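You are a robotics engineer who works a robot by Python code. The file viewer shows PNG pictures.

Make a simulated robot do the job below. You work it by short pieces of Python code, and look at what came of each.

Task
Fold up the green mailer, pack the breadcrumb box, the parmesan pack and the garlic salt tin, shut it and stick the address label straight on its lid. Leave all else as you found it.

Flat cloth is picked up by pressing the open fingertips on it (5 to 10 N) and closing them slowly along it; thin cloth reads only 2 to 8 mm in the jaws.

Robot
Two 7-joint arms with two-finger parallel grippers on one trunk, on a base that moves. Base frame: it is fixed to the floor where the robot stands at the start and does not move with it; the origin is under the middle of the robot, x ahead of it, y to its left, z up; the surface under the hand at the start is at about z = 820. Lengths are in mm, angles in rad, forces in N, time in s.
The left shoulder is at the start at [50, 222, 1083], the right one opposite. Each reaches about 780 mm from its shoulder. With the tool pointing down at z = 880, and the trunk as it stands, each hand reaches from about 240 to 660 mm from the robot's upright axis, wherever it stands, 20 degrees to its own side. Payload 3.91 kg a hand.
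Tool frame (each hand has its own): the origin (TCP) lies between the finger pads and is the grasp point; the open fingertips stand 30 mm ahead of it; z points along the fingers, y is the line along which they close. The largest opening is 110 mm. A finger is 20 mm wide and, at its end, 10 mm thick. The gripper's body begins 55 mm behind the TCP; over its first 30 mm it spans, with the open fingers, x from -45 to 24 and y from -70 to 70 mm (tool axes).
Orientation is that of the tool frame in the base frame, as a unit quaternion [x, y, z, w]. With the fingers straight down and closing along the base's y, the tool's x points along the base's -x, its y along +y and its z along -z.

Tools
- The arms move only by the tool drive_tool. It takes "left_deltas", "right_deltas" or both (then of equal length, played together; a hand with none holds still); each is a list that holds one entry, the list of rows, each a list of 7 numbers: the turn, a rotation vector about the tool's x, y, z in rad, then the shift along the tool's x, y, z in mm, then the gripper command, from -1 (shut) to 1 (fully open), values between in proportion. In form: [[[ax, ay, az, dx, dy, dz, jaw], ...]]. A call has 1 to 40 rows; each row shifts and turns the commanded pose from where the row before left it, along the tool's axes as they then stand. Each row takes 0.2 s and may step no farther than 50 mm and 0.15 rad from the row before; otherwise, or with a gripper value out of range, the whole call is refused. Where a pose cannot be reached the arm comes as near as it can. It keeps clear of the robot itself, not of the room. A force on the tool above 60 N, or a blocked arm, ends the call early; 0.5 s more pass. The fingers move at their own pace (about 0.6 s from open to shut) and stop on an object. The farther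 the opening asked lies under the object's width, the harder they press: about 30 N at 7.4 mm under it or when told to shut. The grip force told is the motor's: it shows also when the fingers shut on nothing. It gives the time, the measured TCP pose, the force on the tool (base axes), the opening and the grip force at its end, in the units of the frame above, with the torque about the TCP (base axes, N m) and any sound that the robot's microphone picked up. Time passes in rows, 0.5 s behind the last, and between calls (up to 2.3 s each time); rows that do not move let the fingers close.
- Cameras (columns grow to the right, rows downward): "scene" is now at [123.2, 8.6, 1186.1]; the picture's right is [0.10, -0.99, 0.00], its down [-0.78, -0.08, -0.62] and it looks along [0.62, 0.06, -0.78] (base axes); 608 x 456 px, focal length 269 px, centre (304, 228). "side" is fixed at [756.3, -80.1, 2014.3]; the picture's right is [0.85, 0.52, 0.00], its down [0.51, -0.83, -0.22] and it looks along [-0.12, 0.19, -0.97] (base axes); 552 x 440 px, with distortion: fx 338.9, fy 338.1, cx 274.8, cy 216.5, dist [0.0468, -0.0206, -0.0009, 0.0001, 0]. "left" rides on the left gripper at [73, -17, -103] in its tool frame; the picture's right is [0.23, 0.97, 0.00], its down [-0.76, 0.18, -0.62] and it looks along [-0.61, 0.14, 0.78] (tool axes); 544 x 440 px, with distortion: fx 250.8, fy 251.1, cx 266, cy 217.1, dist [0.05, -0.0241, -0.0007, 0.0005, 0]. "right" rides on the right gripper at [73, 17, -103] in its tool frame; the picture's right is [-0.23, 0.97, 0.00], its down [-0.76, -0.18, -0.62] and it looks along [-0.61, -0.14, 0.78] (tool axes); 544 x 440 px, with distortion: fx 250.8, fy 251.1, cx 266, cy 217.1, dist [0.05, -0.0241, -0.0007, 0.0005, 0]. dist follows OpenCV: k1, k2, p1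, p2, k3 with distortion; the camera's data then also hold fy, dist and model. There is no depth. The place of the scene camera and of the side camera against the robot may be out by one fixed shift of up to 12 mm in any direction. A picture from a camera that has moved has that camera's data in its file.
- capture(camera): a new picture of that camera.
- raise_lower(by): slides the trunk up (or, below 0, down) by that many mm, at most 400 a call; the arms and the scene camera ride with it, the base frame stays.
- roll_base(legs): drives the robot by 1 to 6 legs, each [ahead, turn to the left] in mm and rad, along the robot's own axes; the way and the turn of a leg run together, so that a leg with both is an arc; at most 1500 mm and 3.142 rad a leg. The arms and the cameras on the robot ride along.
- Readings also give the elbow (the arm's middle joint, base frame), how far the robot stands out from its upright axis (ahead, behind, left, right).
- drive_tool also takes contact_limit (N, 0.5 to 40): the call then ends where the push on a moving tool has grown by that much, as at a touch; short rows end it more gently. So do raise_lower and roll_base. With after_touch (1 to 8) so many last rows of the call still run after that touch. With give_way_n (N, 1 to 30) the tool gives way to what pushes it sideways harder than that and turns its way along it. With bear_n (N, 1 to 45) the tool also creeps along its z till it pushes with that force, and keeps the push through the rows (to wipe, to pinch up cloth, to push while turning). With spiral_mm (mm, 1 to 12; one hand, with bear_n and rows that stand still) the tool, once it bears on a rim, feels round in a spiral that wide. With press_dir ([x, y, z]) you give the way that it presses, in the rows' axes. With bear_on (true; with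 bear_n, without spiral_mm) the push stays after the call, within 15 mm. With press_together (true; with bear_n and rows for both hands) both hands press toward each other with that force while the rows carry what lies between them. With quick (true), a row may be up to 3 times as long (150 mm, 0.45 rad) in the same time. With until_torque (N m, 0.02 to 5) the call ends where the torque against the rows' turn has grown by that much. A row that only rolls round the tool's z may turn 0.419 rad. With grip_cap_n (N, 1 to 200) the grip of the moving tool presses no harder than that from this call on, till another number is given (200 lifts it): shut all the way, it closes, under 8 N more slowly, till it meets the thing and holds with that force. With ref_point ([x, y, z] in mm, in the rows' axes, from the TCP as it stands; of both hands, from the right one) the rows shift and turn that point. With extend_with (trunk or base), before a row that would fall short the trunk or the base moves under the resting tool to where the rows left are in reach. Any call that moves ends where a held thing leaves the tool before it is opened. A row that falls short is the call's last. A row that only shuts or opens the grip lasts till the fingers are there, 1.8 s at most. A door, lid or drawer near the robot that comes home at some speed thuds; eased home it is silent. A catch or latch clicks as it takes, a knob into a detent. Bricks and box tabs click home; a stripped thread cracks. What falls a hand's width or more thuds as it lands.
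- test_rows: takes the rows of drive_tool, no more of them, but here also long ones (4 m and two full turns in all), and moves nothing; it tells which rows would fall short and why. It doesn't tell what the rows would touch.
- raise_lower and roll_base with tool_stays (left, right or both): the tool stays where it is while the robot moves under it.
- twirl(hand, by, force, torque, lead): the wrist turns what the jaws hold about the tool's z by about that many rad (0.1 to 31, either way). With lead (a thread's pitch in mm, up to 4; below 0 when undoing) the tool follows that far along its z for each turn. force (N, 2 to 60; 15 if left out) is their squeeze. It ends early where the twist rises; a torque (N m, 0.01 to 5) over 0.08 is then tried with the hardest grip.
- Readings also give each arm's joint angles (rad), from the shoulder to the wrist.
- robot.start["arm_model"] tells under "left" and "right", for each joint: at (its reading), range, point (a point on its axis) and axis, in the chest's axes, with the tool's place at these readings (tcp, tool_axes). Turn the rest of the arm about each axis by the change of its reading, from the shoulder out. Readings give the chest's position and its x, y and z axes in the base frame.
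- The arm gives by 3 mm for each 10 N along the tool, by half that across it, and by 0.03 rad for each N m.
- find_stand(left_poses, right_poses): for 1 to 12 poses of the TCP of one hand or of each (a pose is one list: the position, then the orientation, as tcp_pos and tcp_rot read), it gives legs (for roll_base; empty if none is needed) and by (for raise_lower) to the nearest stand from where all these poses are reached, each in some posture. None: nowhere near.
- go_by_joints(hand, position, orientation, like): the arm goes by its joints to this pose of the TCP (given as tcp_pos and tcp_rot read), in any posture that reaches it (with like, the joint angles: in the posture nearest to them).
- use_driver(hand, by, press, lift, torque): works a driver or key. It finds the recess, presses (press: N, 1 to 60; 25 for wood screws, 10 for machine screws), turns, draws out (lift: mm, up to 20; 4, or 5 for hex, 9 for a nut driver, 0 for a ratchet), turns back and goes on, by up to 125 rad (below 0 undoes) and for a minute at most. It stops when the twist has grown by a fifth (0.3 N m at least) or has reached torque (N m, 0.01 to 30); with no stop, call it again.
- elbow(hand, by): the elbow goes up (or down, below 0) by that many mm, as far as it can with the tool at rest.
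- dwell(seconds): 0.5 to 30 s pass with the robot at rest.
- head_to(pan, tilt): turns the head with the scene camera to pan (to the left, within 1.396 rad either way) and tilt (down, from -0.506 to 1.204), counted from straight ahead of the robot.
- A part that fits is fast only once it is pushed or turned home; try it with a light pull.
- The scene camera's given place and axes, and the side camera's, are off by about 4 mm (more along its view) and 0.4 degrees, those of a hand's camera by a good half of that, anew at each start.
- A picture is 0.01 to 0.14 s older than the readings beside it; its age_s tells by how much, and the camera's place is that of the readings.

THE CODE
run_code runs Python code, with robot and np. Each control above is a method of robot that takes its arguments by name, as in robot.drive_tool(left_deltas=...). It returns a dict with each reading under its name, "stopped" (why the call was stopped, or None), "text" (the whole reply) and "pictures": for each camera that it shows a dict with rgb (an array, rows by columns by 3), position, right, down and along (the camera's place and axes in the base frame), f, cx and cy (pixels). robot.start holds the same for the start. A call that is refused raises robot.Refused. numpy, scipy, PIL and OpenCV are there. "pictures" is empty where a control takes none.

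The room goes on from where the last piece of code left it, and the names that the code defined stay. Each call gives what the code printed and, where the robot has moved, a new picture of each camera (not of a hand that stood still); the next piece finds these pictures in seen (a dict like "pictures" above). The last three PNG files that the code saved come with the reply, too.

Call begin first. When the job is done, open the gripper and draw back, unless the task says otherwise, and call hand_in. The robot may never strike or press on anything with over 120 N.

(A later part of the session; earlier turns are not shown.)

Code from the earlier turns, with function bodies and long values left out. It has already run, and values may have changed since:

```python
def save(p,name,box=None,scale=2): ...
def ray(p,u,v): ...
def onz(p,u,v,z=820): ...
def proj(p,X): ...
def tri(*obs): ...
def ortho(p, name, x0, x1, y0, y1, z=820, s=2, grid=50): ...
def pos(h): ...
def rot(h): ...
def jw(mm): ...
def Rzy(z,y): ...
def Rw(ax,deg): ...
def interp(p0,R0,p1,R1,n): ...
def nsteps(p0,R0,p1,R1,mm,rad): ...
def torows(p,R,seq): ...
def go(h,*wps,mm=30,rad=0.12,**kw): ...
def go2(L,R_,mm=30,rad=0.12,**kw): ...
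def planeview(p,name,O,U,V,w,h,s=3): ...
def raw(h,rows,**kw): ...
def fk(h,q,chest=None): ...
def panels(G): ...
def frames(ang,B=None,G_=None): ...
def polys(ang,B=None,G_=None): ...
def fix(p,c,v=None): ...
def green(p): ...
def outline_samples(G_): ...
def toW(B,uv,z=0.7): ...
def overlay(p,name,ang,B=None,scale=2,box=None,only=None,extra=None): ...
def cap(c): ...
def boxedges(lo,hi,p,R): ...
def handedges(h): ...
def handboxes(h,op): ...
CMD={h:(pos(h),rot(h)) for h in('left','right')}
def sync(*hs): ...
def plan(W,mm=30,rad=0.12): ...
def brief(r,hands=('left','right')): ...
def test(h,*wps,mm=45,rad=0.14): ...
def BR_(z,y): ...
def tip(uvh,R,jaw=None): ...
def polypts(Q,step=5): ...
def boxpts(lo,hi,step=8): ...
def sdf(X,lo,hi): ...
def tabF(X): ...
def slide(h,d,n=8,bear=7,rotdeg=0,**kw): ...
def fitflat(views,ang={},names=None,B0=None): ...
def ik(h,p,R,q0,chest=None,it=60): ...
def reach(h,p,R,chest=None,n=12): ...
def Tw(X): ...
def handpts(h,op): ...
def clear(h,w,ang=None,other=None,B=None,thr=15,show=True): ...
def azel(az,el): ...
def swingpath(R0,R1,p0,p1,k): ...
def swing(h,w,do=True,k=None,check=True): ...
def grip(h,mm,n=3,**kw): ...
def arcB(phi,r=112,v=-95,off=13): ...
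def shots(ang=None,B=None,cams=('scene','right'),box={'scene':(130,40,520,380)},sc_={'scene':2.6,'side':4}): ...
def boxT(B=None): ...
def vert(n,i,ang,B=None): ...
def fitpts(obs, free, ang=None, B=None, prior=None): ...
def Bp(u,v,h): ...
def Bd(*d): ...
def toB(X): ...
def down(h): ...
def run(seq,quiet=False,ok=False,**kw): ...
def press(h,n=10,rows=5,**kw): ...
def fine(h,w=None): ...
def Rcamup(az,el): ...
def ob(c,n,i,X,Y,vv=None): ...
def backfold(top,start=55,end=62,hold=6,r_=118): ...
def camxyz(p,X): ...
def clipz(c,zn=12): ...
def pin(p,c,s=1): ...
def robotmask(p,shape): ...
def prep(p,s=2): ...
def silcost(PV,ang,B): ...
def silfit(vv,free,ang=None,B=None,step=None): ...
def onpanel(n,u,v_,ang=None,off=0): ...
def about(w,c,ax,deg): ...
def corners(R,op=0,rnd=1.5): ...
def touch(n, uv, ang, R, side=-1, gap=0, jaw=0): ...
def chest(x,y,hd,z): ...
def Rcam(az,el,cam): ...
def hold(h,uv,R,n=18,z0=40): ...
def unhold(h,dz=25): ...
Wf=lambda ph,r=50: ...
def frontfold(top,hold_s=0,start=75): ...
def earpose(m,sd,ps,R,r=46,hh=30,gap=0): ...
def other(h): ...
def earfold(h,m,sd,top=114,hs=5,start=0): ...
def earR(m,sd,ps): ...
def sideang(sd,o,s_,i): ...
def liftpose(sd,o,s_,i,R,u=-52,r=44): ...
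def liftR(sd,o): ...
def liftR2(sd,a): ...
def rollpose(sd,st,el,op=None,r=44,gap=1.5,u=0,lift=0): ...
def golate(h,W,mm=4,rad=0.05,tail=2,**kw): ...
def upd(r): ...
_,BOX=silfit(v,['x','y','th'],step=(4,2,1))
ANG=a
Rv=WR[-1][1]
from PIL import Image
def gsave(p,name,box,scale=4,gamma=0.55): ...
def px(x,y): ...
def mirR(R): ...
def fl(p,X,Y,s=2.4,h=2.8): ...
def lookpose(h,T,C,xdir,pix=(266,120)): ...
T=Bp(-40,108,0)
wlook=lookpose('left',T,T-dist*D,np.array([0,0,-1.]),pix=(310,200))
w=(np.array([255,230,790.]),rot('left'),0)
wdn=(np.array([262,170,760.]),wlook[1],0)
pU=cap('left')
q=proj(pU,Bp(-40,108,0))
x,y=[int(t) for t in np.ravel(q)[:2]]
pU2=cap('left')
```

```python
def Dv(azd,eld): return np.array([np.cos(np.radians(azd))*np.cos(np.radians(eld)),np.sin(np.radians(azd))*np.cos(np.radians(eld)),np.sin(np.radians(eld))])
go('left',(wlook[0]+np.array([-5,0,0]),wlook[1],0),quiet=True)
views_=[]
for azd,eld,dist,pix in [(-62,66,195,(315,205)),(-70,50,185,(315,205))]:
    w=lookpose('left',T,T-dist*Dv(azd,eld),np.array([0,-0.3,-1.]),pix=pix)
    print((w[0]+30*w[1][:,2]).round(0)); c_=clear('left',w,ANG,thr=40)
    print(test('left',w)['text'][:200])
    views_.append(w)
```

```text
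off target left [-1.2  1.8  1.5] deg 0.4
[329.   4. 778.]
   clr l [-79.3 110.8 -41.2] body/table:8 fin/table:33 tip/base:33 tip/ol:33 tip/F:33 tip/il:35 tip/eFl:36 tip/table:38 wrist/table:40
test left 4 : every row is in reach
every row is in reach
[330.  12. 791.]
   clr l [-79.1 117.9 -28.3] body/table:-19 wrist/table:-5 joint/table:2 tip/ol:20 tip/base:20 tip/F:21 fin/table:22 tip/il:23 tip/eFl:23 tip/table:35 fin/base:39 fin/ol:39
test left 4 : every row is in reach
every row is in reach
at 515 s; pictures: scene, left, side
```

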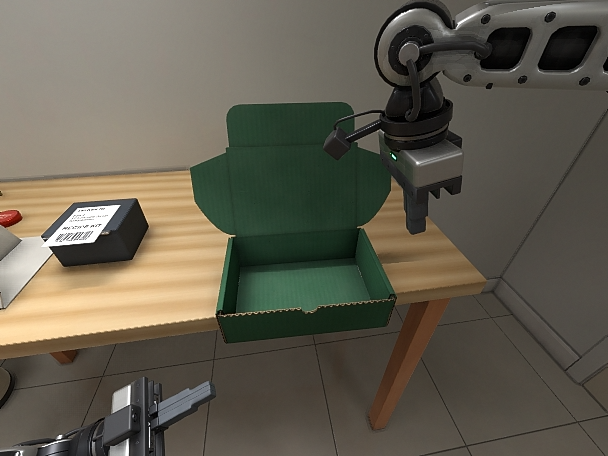

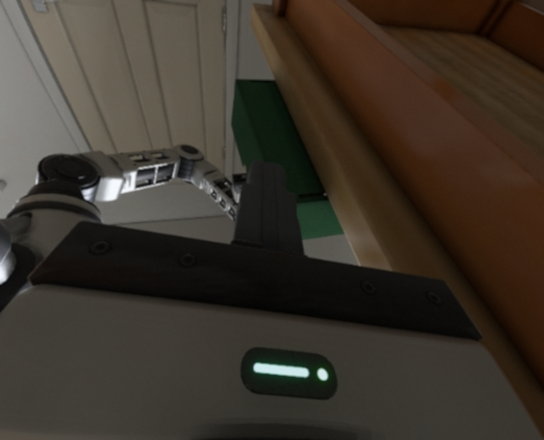

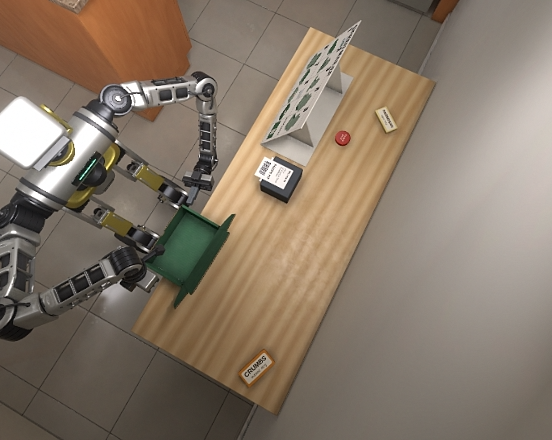

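```python
for azd,eld,dist,pix in [(-35,62,195,(320,205)),(-25,60,190,(320,205))]:
    w=lookpose('left',T,T-dist*Dv(azd,eld),np.array([0.2,-0.2,-1.]),pix=pix)
    print((w[0]+30*w[1][:,2]).round(0)); c_=clear('left',w,ANG,thr=45)
    t=test('left',w)
    if min(list(c_.values())+[99])>22 and 'every row' in t['text']:
        go('left',w); break
pU3=cap('left')
q=proj(pU3,Bp(-40,108,0)); print(q)
x,y=[int(t) for t in np.ravel(q)[:2]]
ims=[cap('left')['rgb'].astype(float) for i in range(8)]
print(np.abs(ims[0]-ims[1]).mean())
av=np.mean(ims,0)
cr=av[y-30:y+30,x-40:x+40]; cr=(np.clip(cr/60,0,1)**0.6*255).astype(np.uint8)
Image.fromarray(cr).resize((960,720),Image.BICUBIC).save('a.png')
```

```text
[331. -16. 778.]
   clr l [-77.9  90.8 -41.7] tip/F:33 tip/base:33 tip/il:36 tip/ol:37 tip/eFl:38 tip/table:38 body/table:44
test left 3 : every row is in reach
  L t 516.0 p [315.6   8.9 763.9] tipB [-81.9  91.8 -40.9] z [0.38, -0.78, 0.5] F [-0.9 -0.4  0.3] op 0.1 q [0.7, 0.8, -1.9, 1.6, 0.9, 1.3, -0.3]
   off target left [-3.7  1.   0.6] deg 0.6
[[320.9 198.4]]
2.76430620543672
at 516 s; pictures: scene, left, side, a.png
```

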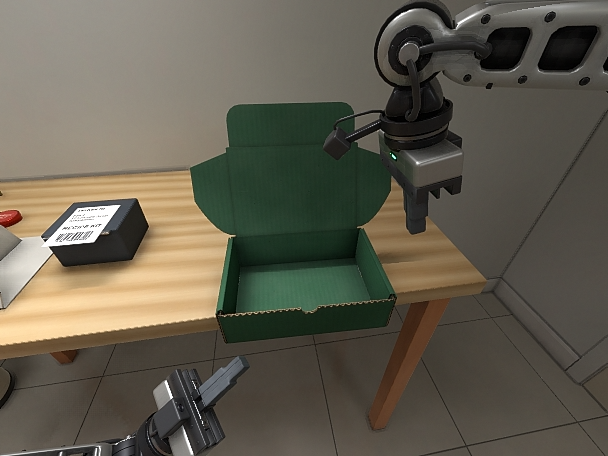

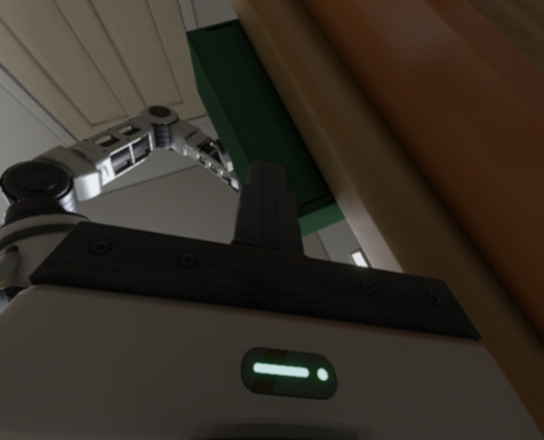

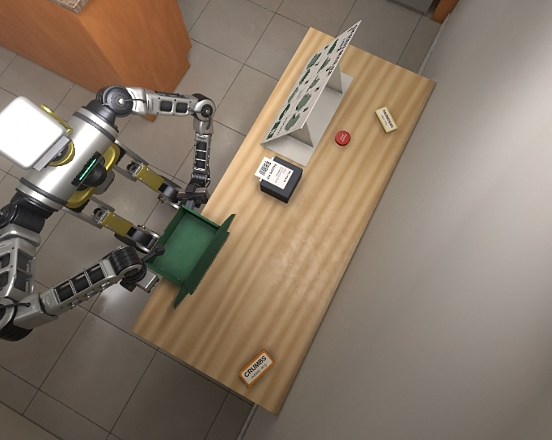

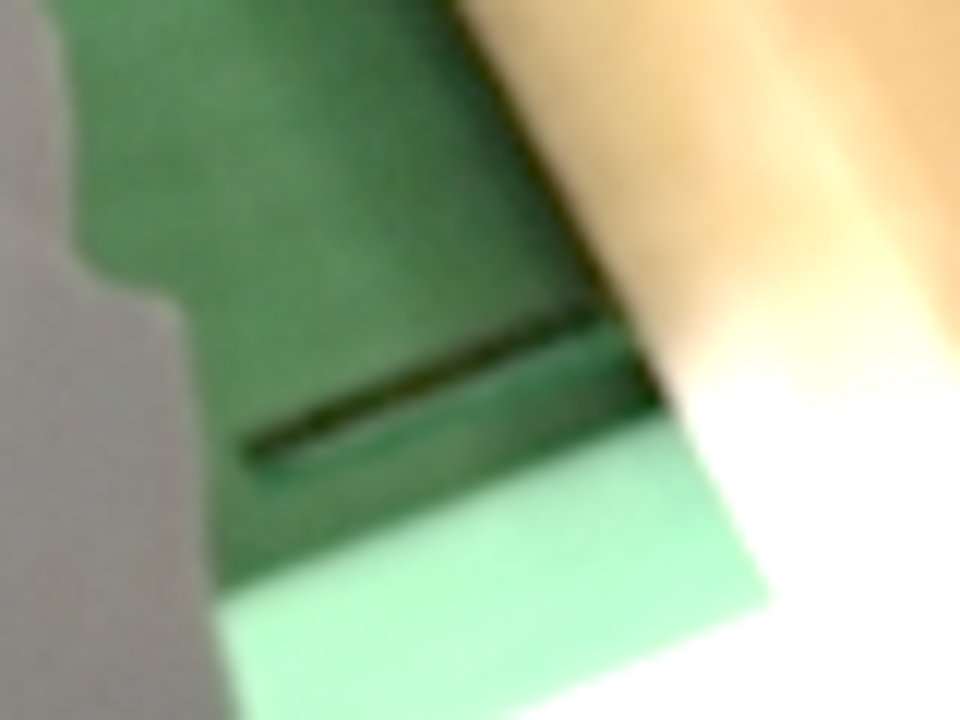

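```python
def under(name,target,h='left',n=6,lim=60,half=(40,30),sc=10):
    ps_=[cap(h) for i in range(n)]
    x,y=[int(t) for t in np.ravel(proj(ps_[0],target))[:2]]
    av=np.mean([p['rgb'].astype(float) for p in ps_],0)
    cr=av[max(y-half[1],0):y+half[1],max(x-half[0],0):x+half[0]]; cr=(np.clip(cr/lim,0,1)**0.6*255).astype(np.uint8)
    im=Image.fromarray(cr).resize((cr.shape[1]*sc,cr.shape[0]*sc),Image.BICUBIC)
    if name: im.save(name)
    return np.array(im)
w=lookpose('left',T,T-205*Dv(-48,45),np.array([0.1,-0.2,-1.]),pix=(325,190))
c_=clear('left',w,ANG,thr=45)
assert min(list(c_.values())+[99])>18
go('left',w)
U0=under('a.png',T)
print(Rv.round(2))
wa=tip((5,111,120),Rv,40)
swing('right',tip((-20,-60,130),Rv,40))
clear('right',wa,ANG,other=other('right'))
go('right',wa); fine('right')
shots(ANG,BOX,('right',))
Image.fromarray(U0).save('b.png')
```

```text
clr l [-95.9 119.1 -34.5] tip/base:30 tip/ol:30 tip/F:31 tip/eFl:33 body/table:35 tip/il:36
  L t 517.0 p [301.4  42.3 776.8] tipB [-99.2 121.3 -33.8] z [0.27, -0.91, 0.3] F [-0.4 -0.6  0.3] op 0.1 q [0.9, 1.0, -2.0, 1.8, 0.7, 1.1, -0.0]
   off target left [-3.2  2.3  0.6] deg 0.6
[[-1. -0. -0.]
 [-0.  1.  0.]
 [-0.  0. -1.]]
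  R t 519.9 p [ 389.6 -166.1  979.6] tipB [-20.5 -60.3 129.9] z [-0.0, -0.0, -1.0] F [-0.4 -0.2  0. ] op 40.2 q [1.9, 0.6, -1.6, 1.8, -1.3, 1.7, -1.9]
   clr r [  5. 111. 120.] 
  R t 521.6 p [412.2   5.7 968.9] tipB [  3.4 111.3 119.2] z [-0.0, -0.0, -1.0] F [ 0.2 -0.1 -0.5] op 40.2 q [1.8, 0.0, -1.6, 1.3, -1.3, 1.6, -1.8]
  R t 522.7 p [413.8   5.8 970.1] tipB [  5.  111.5 120.4] z [-0.0, -0.0, -1.0] F [-0.9 -0.4 -0.6] op 40.2 q [1.8, 0.0, -1.6, 1.3, -1.3, 1.6, -1.9]
at 523 s; pictures: scene, right, left, side, a.png, b.png
```

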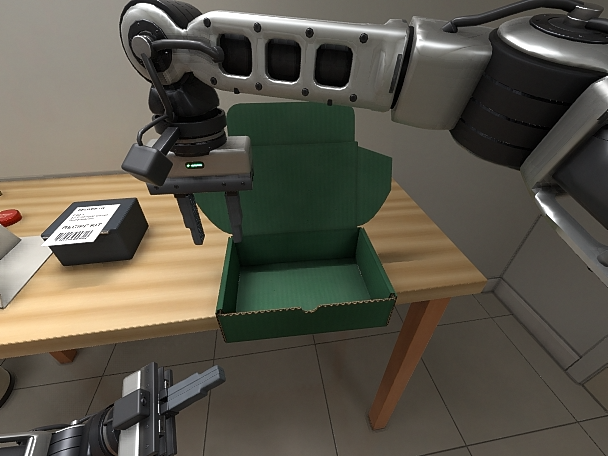

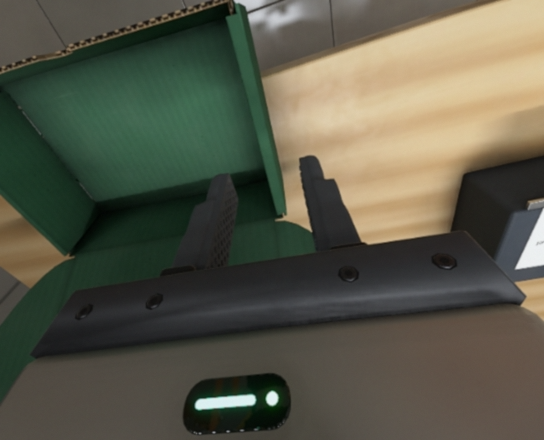

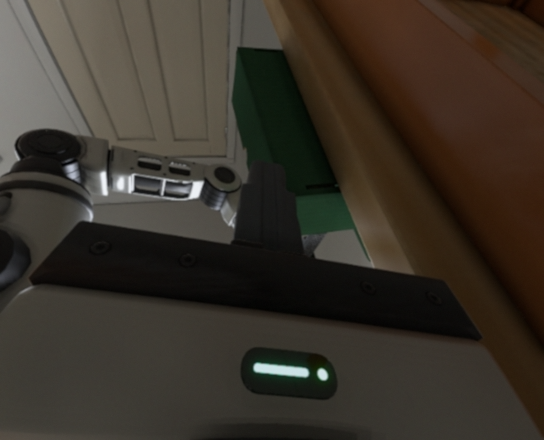

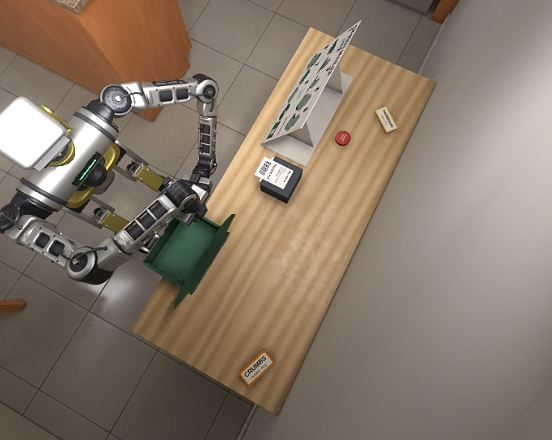

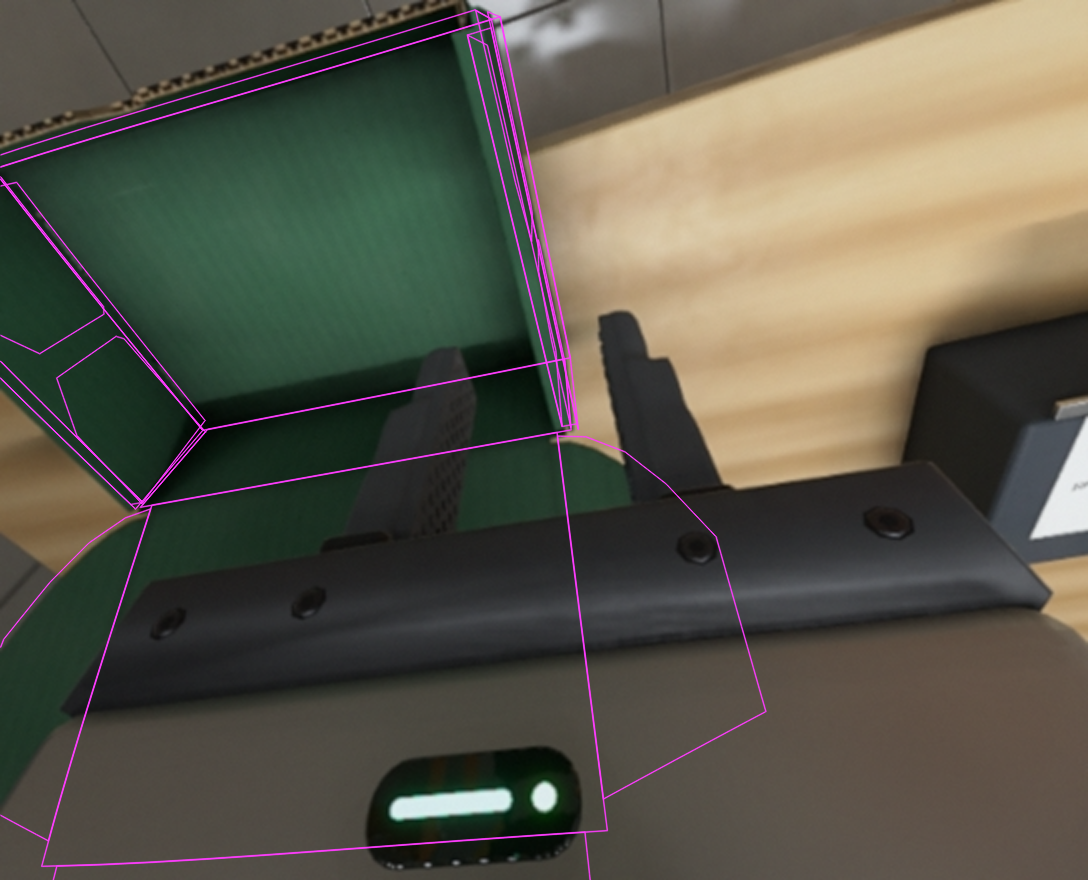

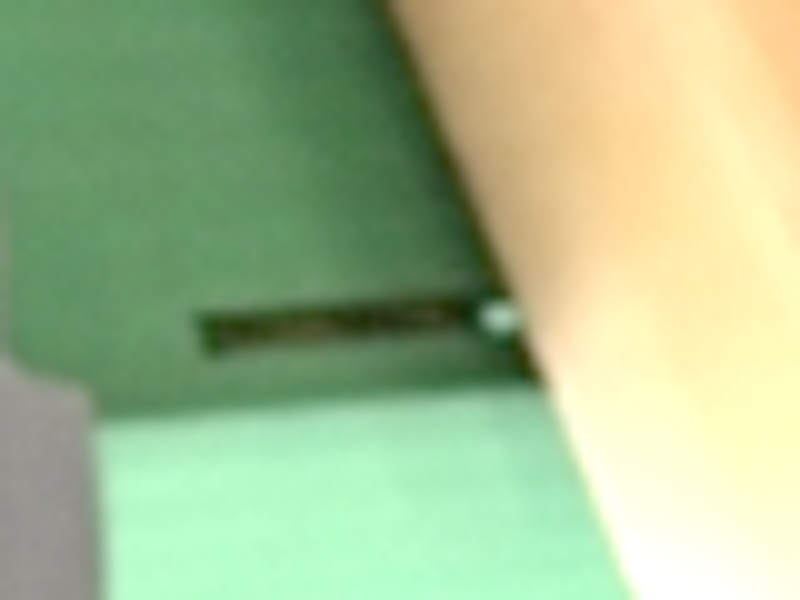

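```python
LOG=[]
_upd_old=upd
def upd(r):
    LOG.append(r['text'])
    return _upd_old(r)
r=go('right',tip((5,111,10),Rv,40),contact_limit=6,ok=True)
fine('right')
r=grip('right',0,n=8,grip_cap_n=1.5)
print(r['text'])
U1=under(None,T)
r=grip('right',0,n=8,grip_cap_n=6)
U2=under(None,T)
r=grip('right',0,n=8,grip_cap_n=25)
U3=under(None,T)
Image.fromarray(np.vstack([np.hstack([U0,U1]),np.hstack([U2,U3])])).save('a.png')
```

```text
R t 527.6 p [414.5   5.9 858.7] tipB [  5.7 111.6   9. ] z [-0.0, -0.0, -1.0] F [-0.2 -0.1 -0.8] op 40.2 q [1.7, 0.0, -1.7, 1.4, -1.4, 1.4, -1.8]
  R t 528.6 p [415.2   6.4 860.7] tipB [  6.7 112.   11. ] z [0.01, -0.0, -1.0] F [0.2 0.3 0.9] op 40.2 q [1.7, 0.0, -1.7, 1.4, -1.4, 1.4, -1.8]
  R t 532.4 p [415.4   6.1 860.7] tipB [  6.9 111.7  11. ] z [0.01, -0.0, -1.0] F [-0.3  0.1  0.2] op 9.5 q [1.7, 0.0, -1.7, 1.4, -1.4, 1.4, -1.8]
t: 532.4
left_tcp_pos: [301.4, 42.1, 776.8]
left_tcp_rot: [0.37, 0.459, -0.461, 0.663]
left_wrist_force: [-0.6, -0.2, -0.4]
left_mean force: [-0.1, -0.11, 0.03]
left_wrist_torque: [0.0, 0.01, 0.03]
left_opening: 0.1
left_finger_force: 23.5
left_joint angles: [0.922, 0.955, -2.016, 1.763, 0.738, 1.098, -0.026]
left_elbow: [169.7, 393.9, 933.1]
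right_tcp_pos: [415.4, 6.1, 860.7]
right_tcp_rot: [-0.005, 1.0, -0.001, 0.003]
right_wrist_force: [-0.3, 0.1, 0.2]
right_mean force: [0.09, 0.19, 0.06]
right_wrist_torque: [-0.04, -0.02, 0.02]
right_opening: 9.5
right_finger_force: 3.7
right_joint angles: [1.682, 0.017, -1.721, 1.372, -1.436, 1.449, -1.808]
right_elbow: [332.2, -266.4, 1084.3]
right joints allow a turn about the tool's z of: [4.887, -1.047]
trunk travel left (down, up): [-294.0, 188.0]
robot x, y, heading: [-17.6, -61.6, 0.002]
stands out: [478.0, 293.0, 526.0, 293.0]
chest position: [-18.3, -62.3, 1052.2]
chest axes: [[1.0, 0.0064, 0.0], [-0.0064, 1.0, 0.0], [0.0, 0.0, 1.0]]
head pan, tilt: [-0.101, 0.649]
  R t 534.1 p [415.4   6.1 860.7] tipB [  6.9 111.7  11. ] z [0.01, -0.0, -1.0] F [ 0.5  0.3 -1.4] op 9.5 q [1.7, 0.0, -1.7, 1.4, -1.4, 1.4, -1.8]
  R t 535.8 p [415.4   6.1 860.7] tipB [  6.9 111.7  11. ] z [0.01, -0.0, -1.0] F [ 0.3 -0.7  0.8] op 8.8 q [1.7, 0.0, -1.7, 1.4, -1.4, 1.4, -1.8]
at 536 s; pictures: scene, right, side, a.png
```

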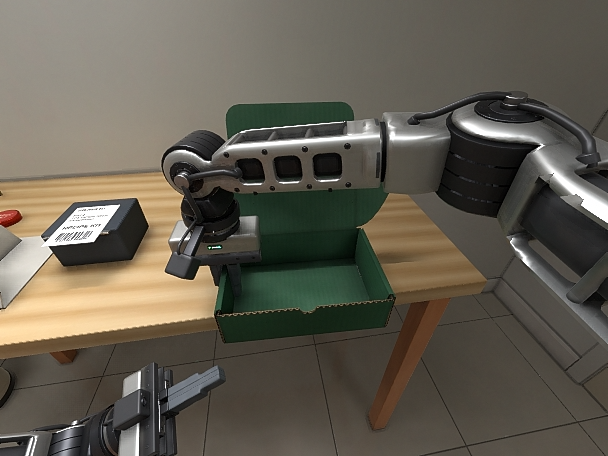

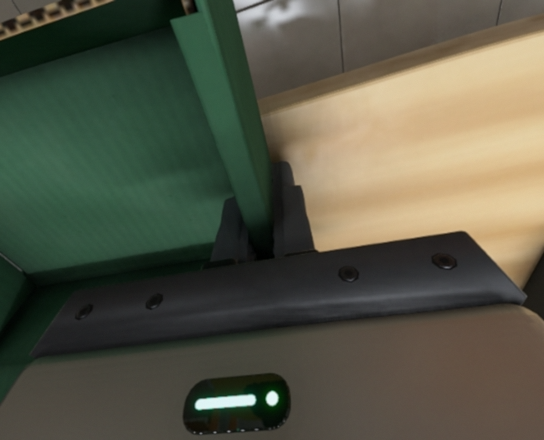

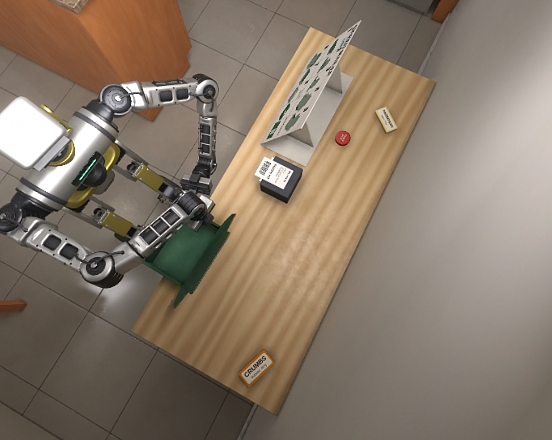

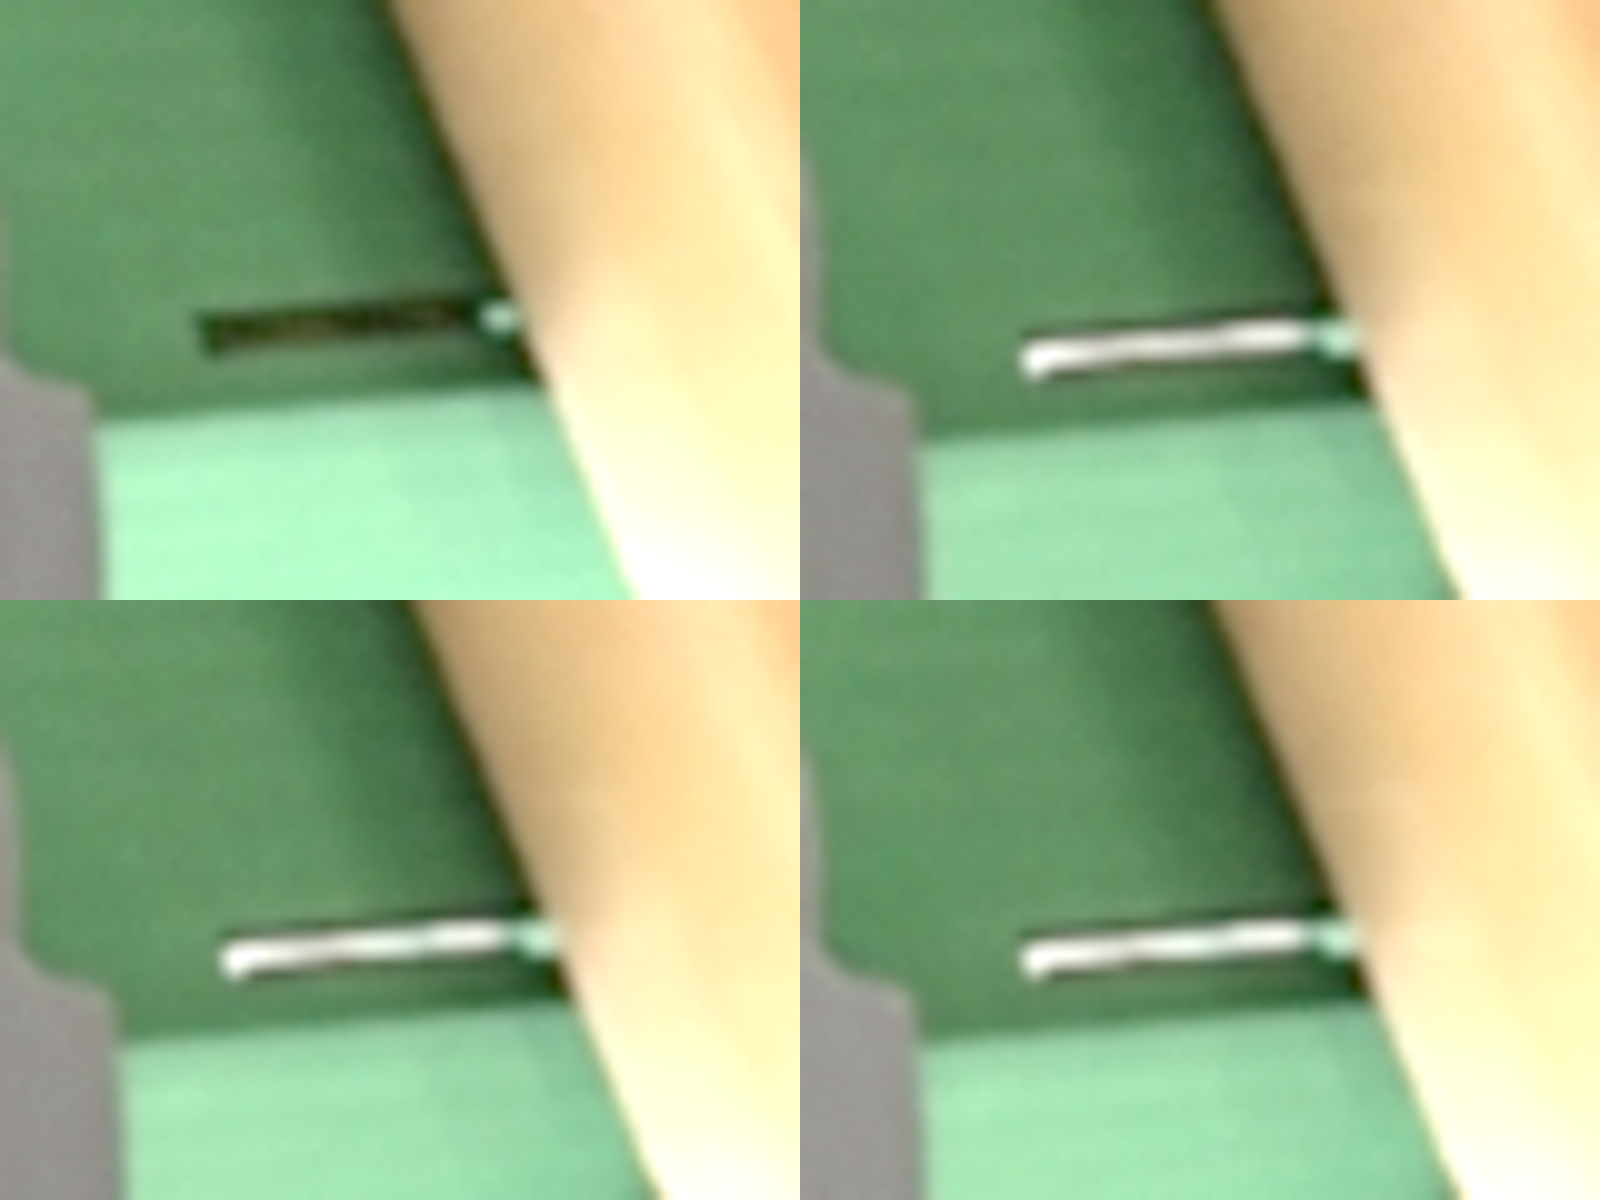

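```python
r=grip('right',36,n=4,grip_cap_n=200)
U4=under(None,T)
pr_=cap('right')
Image.fromarray(np.hstack([U0,U4])).save('a.png')
gsave(pr_,'b.png',(100,0,380,280),3,0.6)
go('right',tip((5,111,100),Rv,36),quiet=True)
grip('right',0)
r=go('right',tip((5,111,80),Rv,0)); fine('right')
r=go('right',tip((5,111,60),Rv,0),mm=2,contact_limit=2,ok=True)
print(r['stopped'])
```

```text
R t 537.0 p [415.4   6.2 860.7] tipB [  6.9 111.8  11. ] z [0.01, -0.0, -1.0] F [0.9 0.4 0.5] op 35.7 q [1.7, 0.0, -1.7, 1.4, -1.4, 1.4, -1.8]
   off target right [ 0.4 -1.   3.2] deg 0.4
  R t 539.0 p [414.6   4.9 952.4] tipB [  6.1 110.6 102.7] z [0.01, 0.0, -1.0] F [ 0.  -0.6 -1.3] op 0.1 q [1.8, 0.0, -1.6, 1.3, -1.3, 1.6, -1.8]
   off target right [ 0.9 -0.4  2.7] deg 0.4
  R t 539.7 p [413.9   6.  931.4] tipB [  5.4 111.7  81.7] z [0.01, 0.0, -1.0] F [ 1.2 -0.5 -0.8] op 0.1 q [1.8, 0.0, -1.6, 1.3, -1.4, 1.6, -1.8]
  R t 540.8 p [415.2   3.6 929.7] tipB [  6.4 109.3  80. ] z [-0.0, 0.0, -1.0] F [-0.4  0.  -0.9] op 0.1 q [1.8, 0.0, -1.6, 1.3, -1.3, 1.6, -1.8]
STOPPED: stopped in row 5 (right hand): the force on the tool changed by as much as was asked; the commanded pose now lies on the row's line, as far along as the tool got
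  R t 542.4 p [413.5   3.8 923.2] tipB [  4.7 109.6  73.5] z [-0.0, 0.0, -1.0] F [-0.3  0.   0.7] op 0.1 q [1.8, 0.0, -1.6, 1.3, -1.4, 1.6, -1.8]
   off target right [-0.2 -1.5 13.5] deg 0.4
stopped in row 5 (right hand): the force on the tool changed by as much as was asked; the commanded pose now lies on the row's line, as far along as the tool got
at 542 s; pictures: scene, right, side, a.png, b.png
```

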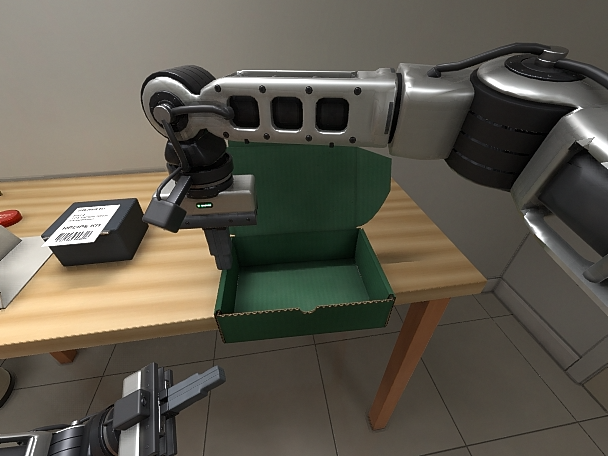

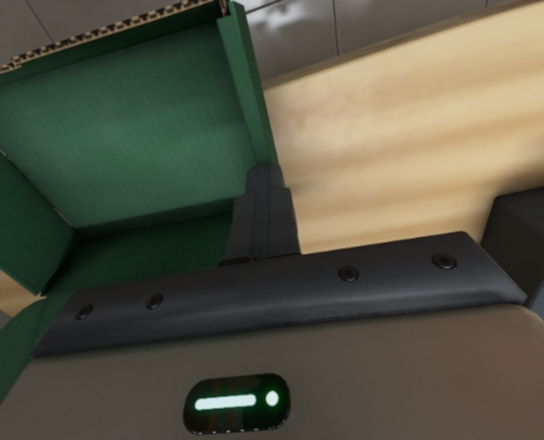

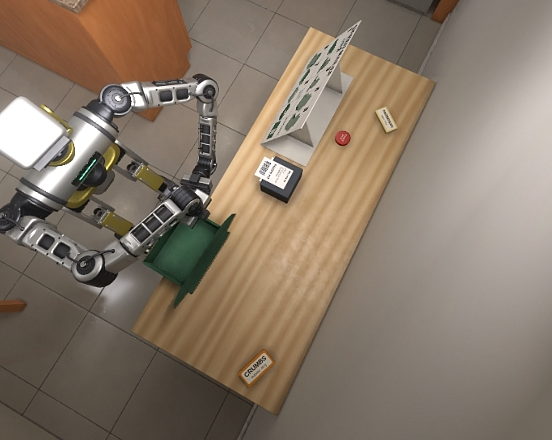

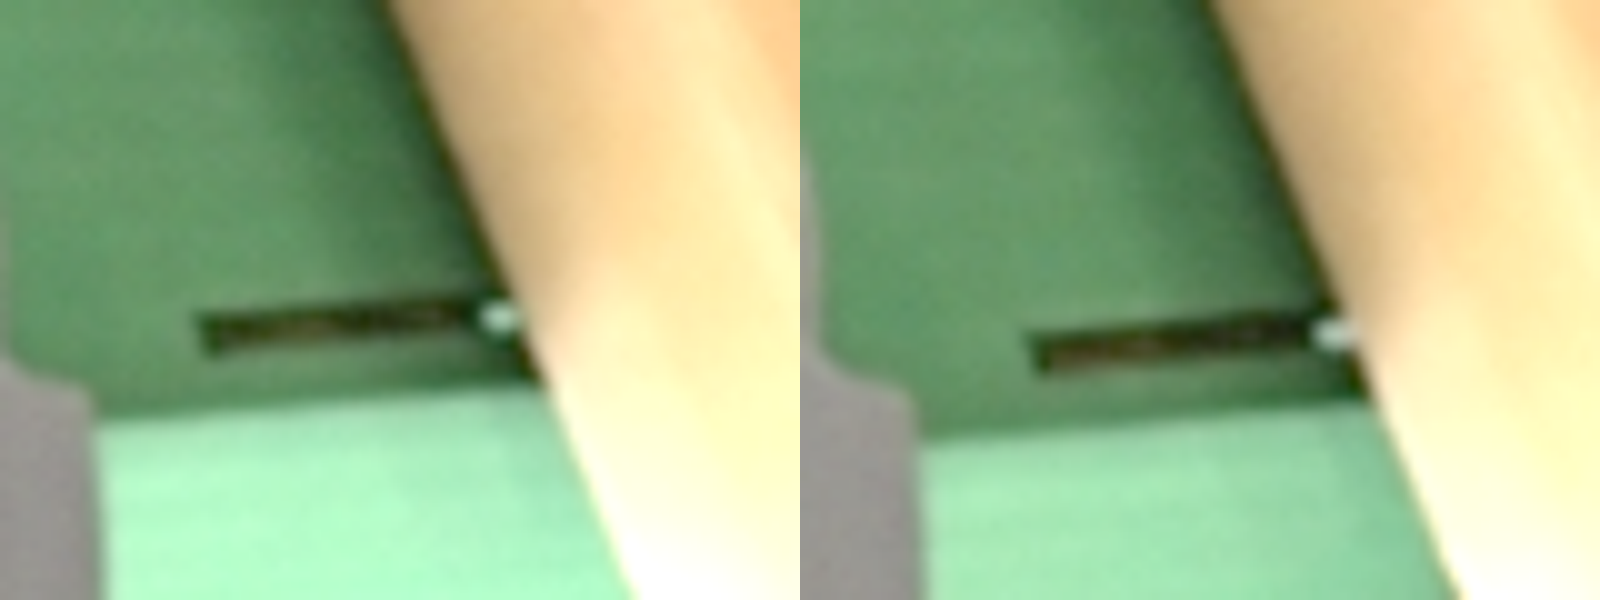

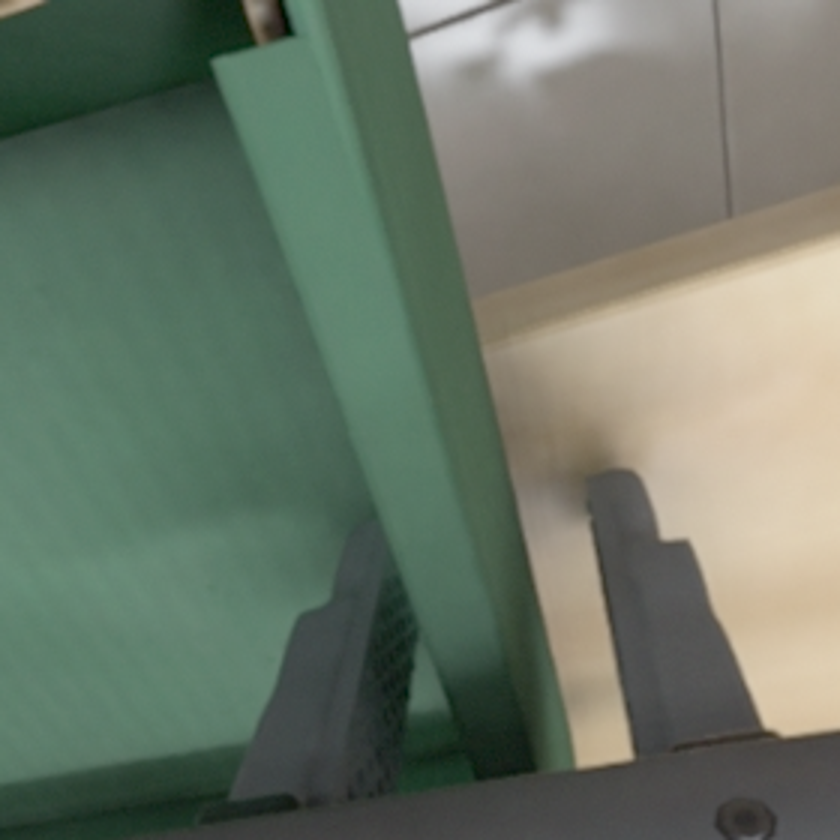

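```python
Us=[]
for n in (4,12,22,32):
    r=press('right',n,rows=10,bear_on=True)
    print(n,toB(pos('right')+30*rot('right')[:,2]).round(2),r['right_wrist_force'])
    Us.append(under(None,T))
Image.fromarray(np.vstack([np.hstack(Us[:2]),np.hstack(Us[2:])])).save('a.png')
```

```text
R t 544.7 p [413.4   3.8 923. ] tipB [  4.7 109.5  73.3] z [0.0, 0.0, -1.0] F [ 0.6 -1.   3.1] op 0.1 q [1.8, 0.0, -1.6, 1.3, -1.4, 1.6, -1.8]
4 [  4.7 109.5  73.3] [0.6, -1.0, 3.1]
  R t 546.9 p [413.4   3.8 922.7] tipB [  4.7 109.6  73. ] z [0.0, 0.0, -1.0] F [ 0.3 -1.1 12. ] op 0.1 q [1.8, 0.0, -1.6, 1.3, -1.4, 1.6, -1.8]
12 [  4.7 109.5  73. ] [0.3, -1.1, 12.0]
  R t 549.1 p [413.4   5.8 923.1] tipB [  4.8 111.6  73.4] z [0.0, 0.0, -1.0] F [-0.3 -1.5 21.3] op 0.1 q [1.8, 0.0, -1.6, 1.3, -1.4, 1.6, -1.8]
22 [  4.8 111.6  73.4] [-0.3, -1.5, 21.3]
  R t 551.3 p [413.3   5.5 923. ] tipB [  4.7 111.4  73.3] z [0.0, 0.01, -1.0] F [ 0.2 -1.2 30.8] op 0.1 q [1.8, 0.0, -1.6, 1.3, -1.4, 1.6, -1.8]
32 [  4.7 111.4  73.3] [0.2, -1.2, 30.8]
at 551 s; pictures: scene, side, a.png
```

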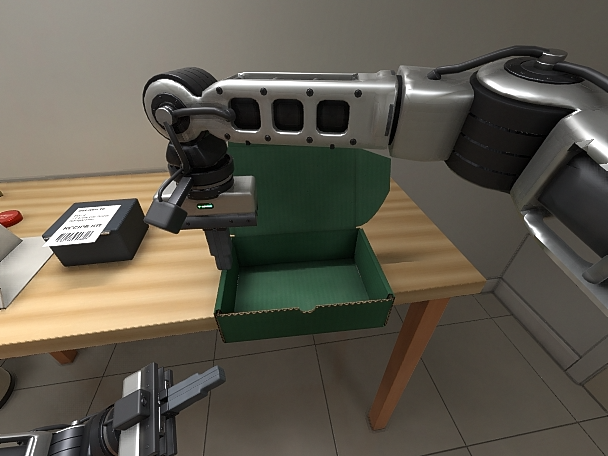

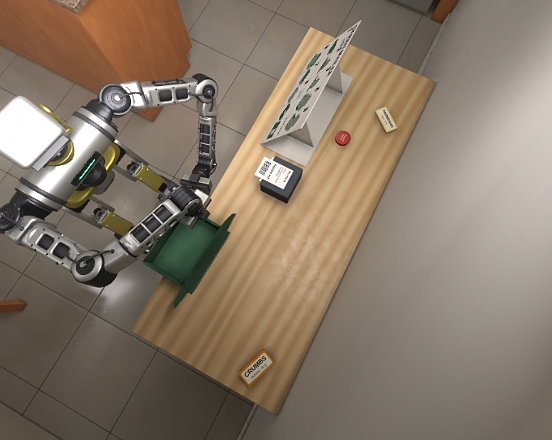

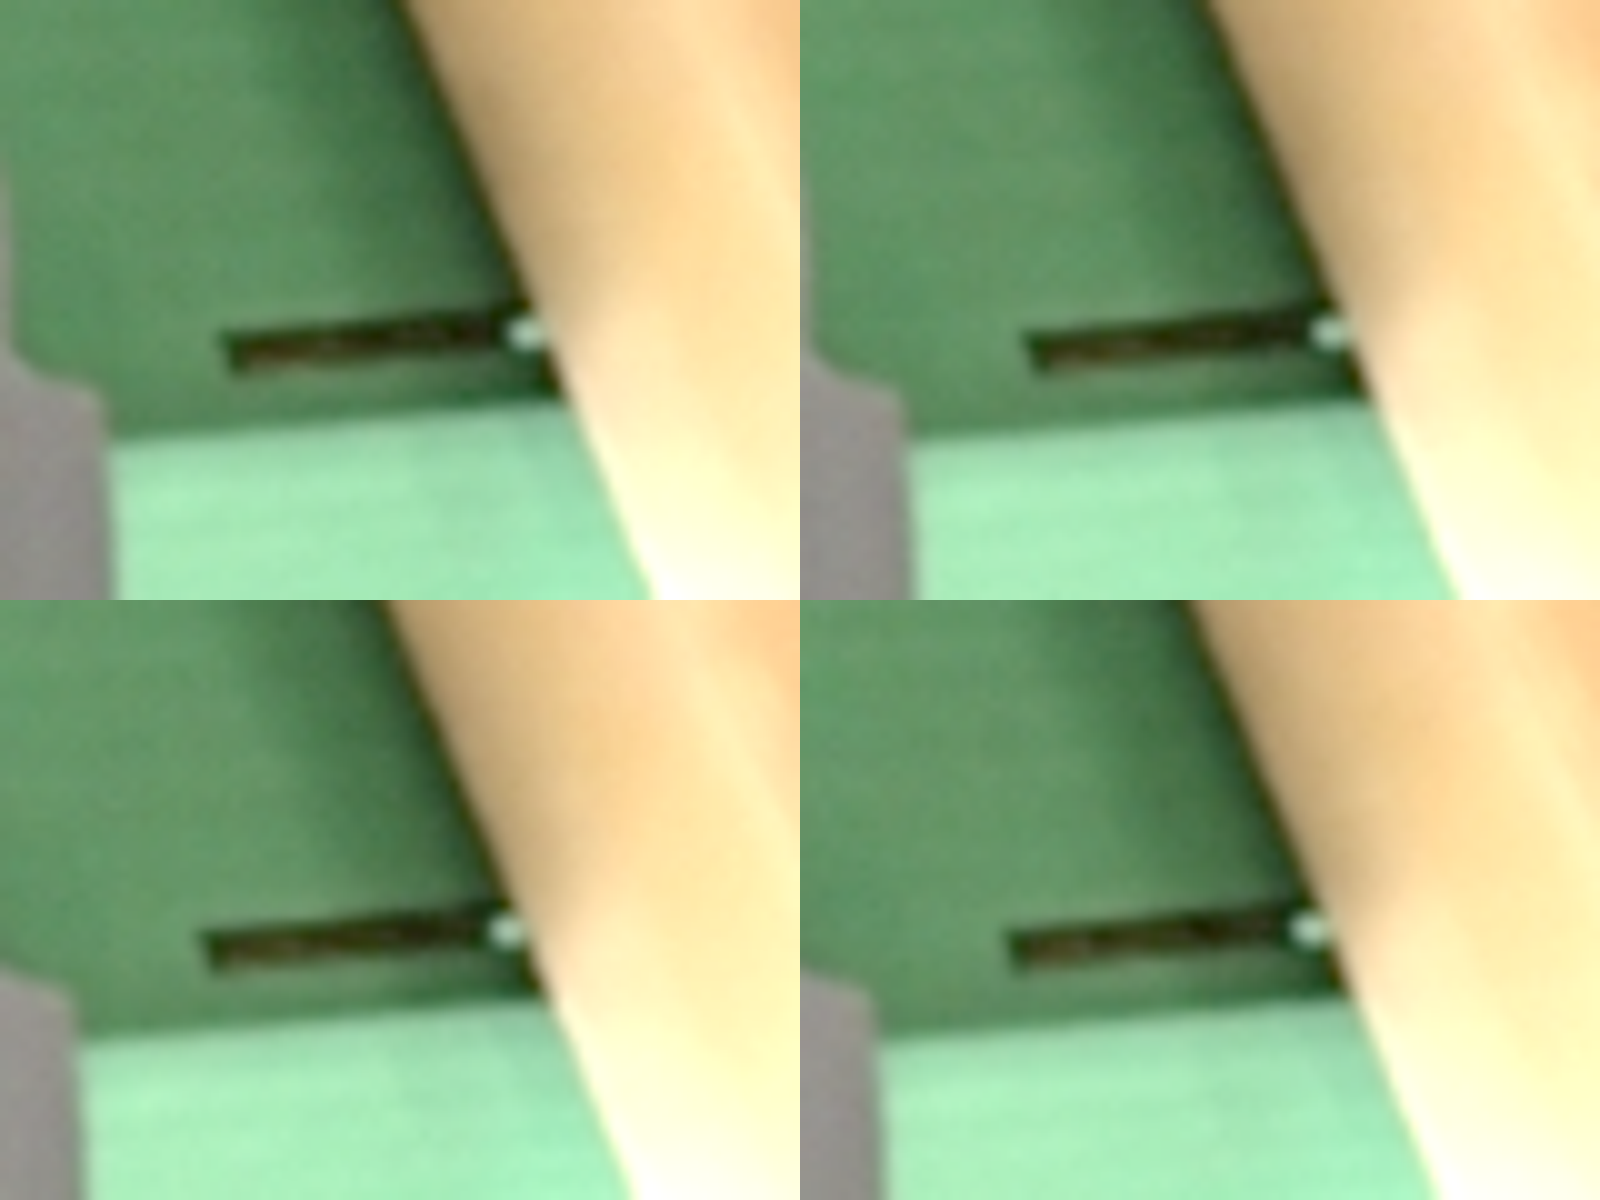

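```python
unhold('right',12)
go('right',tip((5,100,80),Rv,0),quiet=True); fine('right')
print(toB(pos('right')))
r=go('right',tip((5,toB(CMD['right'][0])[1],66),Rv,0),mm=2,contact_limit=3,ok=True)
Us=[]
for n in (4,12,22,32):
    r=press('right',n,rows=8,bear_on=True)
    Us.append(under(None,T))
    if toB(pos('right'))[2]-30<66: break
while len(Us)<4: Us.append(Us[-1])
Image.fromarray(np.vstack([np.hstack(Us[:2]),np.hstack(Us[2:])])).save('a.png')
gsave(cap('right'),'b.png',(140,0,380,240),3,0.6)
```

```text
off target right [  1.   -0.5 -15.3] deg 0.6
  R t 553.6 p [413.2  -7.7 929.7] tipB [ 4.5 98.  80. ] z [0.0, 0.0, -1.0] F [-0.2 -0.1  0.4] op 0.1 q [1.8, 0.1, -1.6, 1.4, -1.4, 1.6, -1.8]
[  4.4  98.  110. ]
STOPPED: stopped in row 7 (right hand): the force on the tool changed by as much as was asked; the commanded pose now lies on the row's line, as far along as the tool got
  R t 555.4 p [412.1  -6.8 921.8] tipB [ 3.4 98.9 72.1] z [0.0, 0.0, -1.0] F [-0.7 -0.6  1.4] op 0.1 q [1.8, 0.1, -1.6, 1.4, -1.4, 1.6, -1.8]
   off target right [-1.7 -1.1  6.1] deg 0.3
  R t 557.2 p [412.1  -6.8 921.5] tipB [ 3.5 99.  71.8] z [0.01, 0.0, -1.0] F [ 0.9 -0.9  3.1] op 0.1 q [1.8, 0.1, -1.6, 1.4, -1.4, 1.6, -1.8]
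  R t 559.0 p [410.9  -7.8 920.4] tipB [ 2.3 98.  70.7] z [0.01, 0.0, -1.0] F [ 0.5 -1.  11.6] op 0.1 q [1.8, 0.1, -1.6, 1.4, -1.4, 1.6, -1.8]
  R t 561.1 p [411.9  -6.  880.1] tipB [ 3.1 99.8 30.4] z [-0.0, 0.0, -1.0] F [-0.7  0.1 -0.4] op 0.1 q [1.7, 0.1, -1.7, 1.4, -1.4, 1.5, -1.8]
   off target right [  1.    1.8 -40.3] deg 0.5
at 561 s; pictures: scene, right, side, a.png, b.png
```

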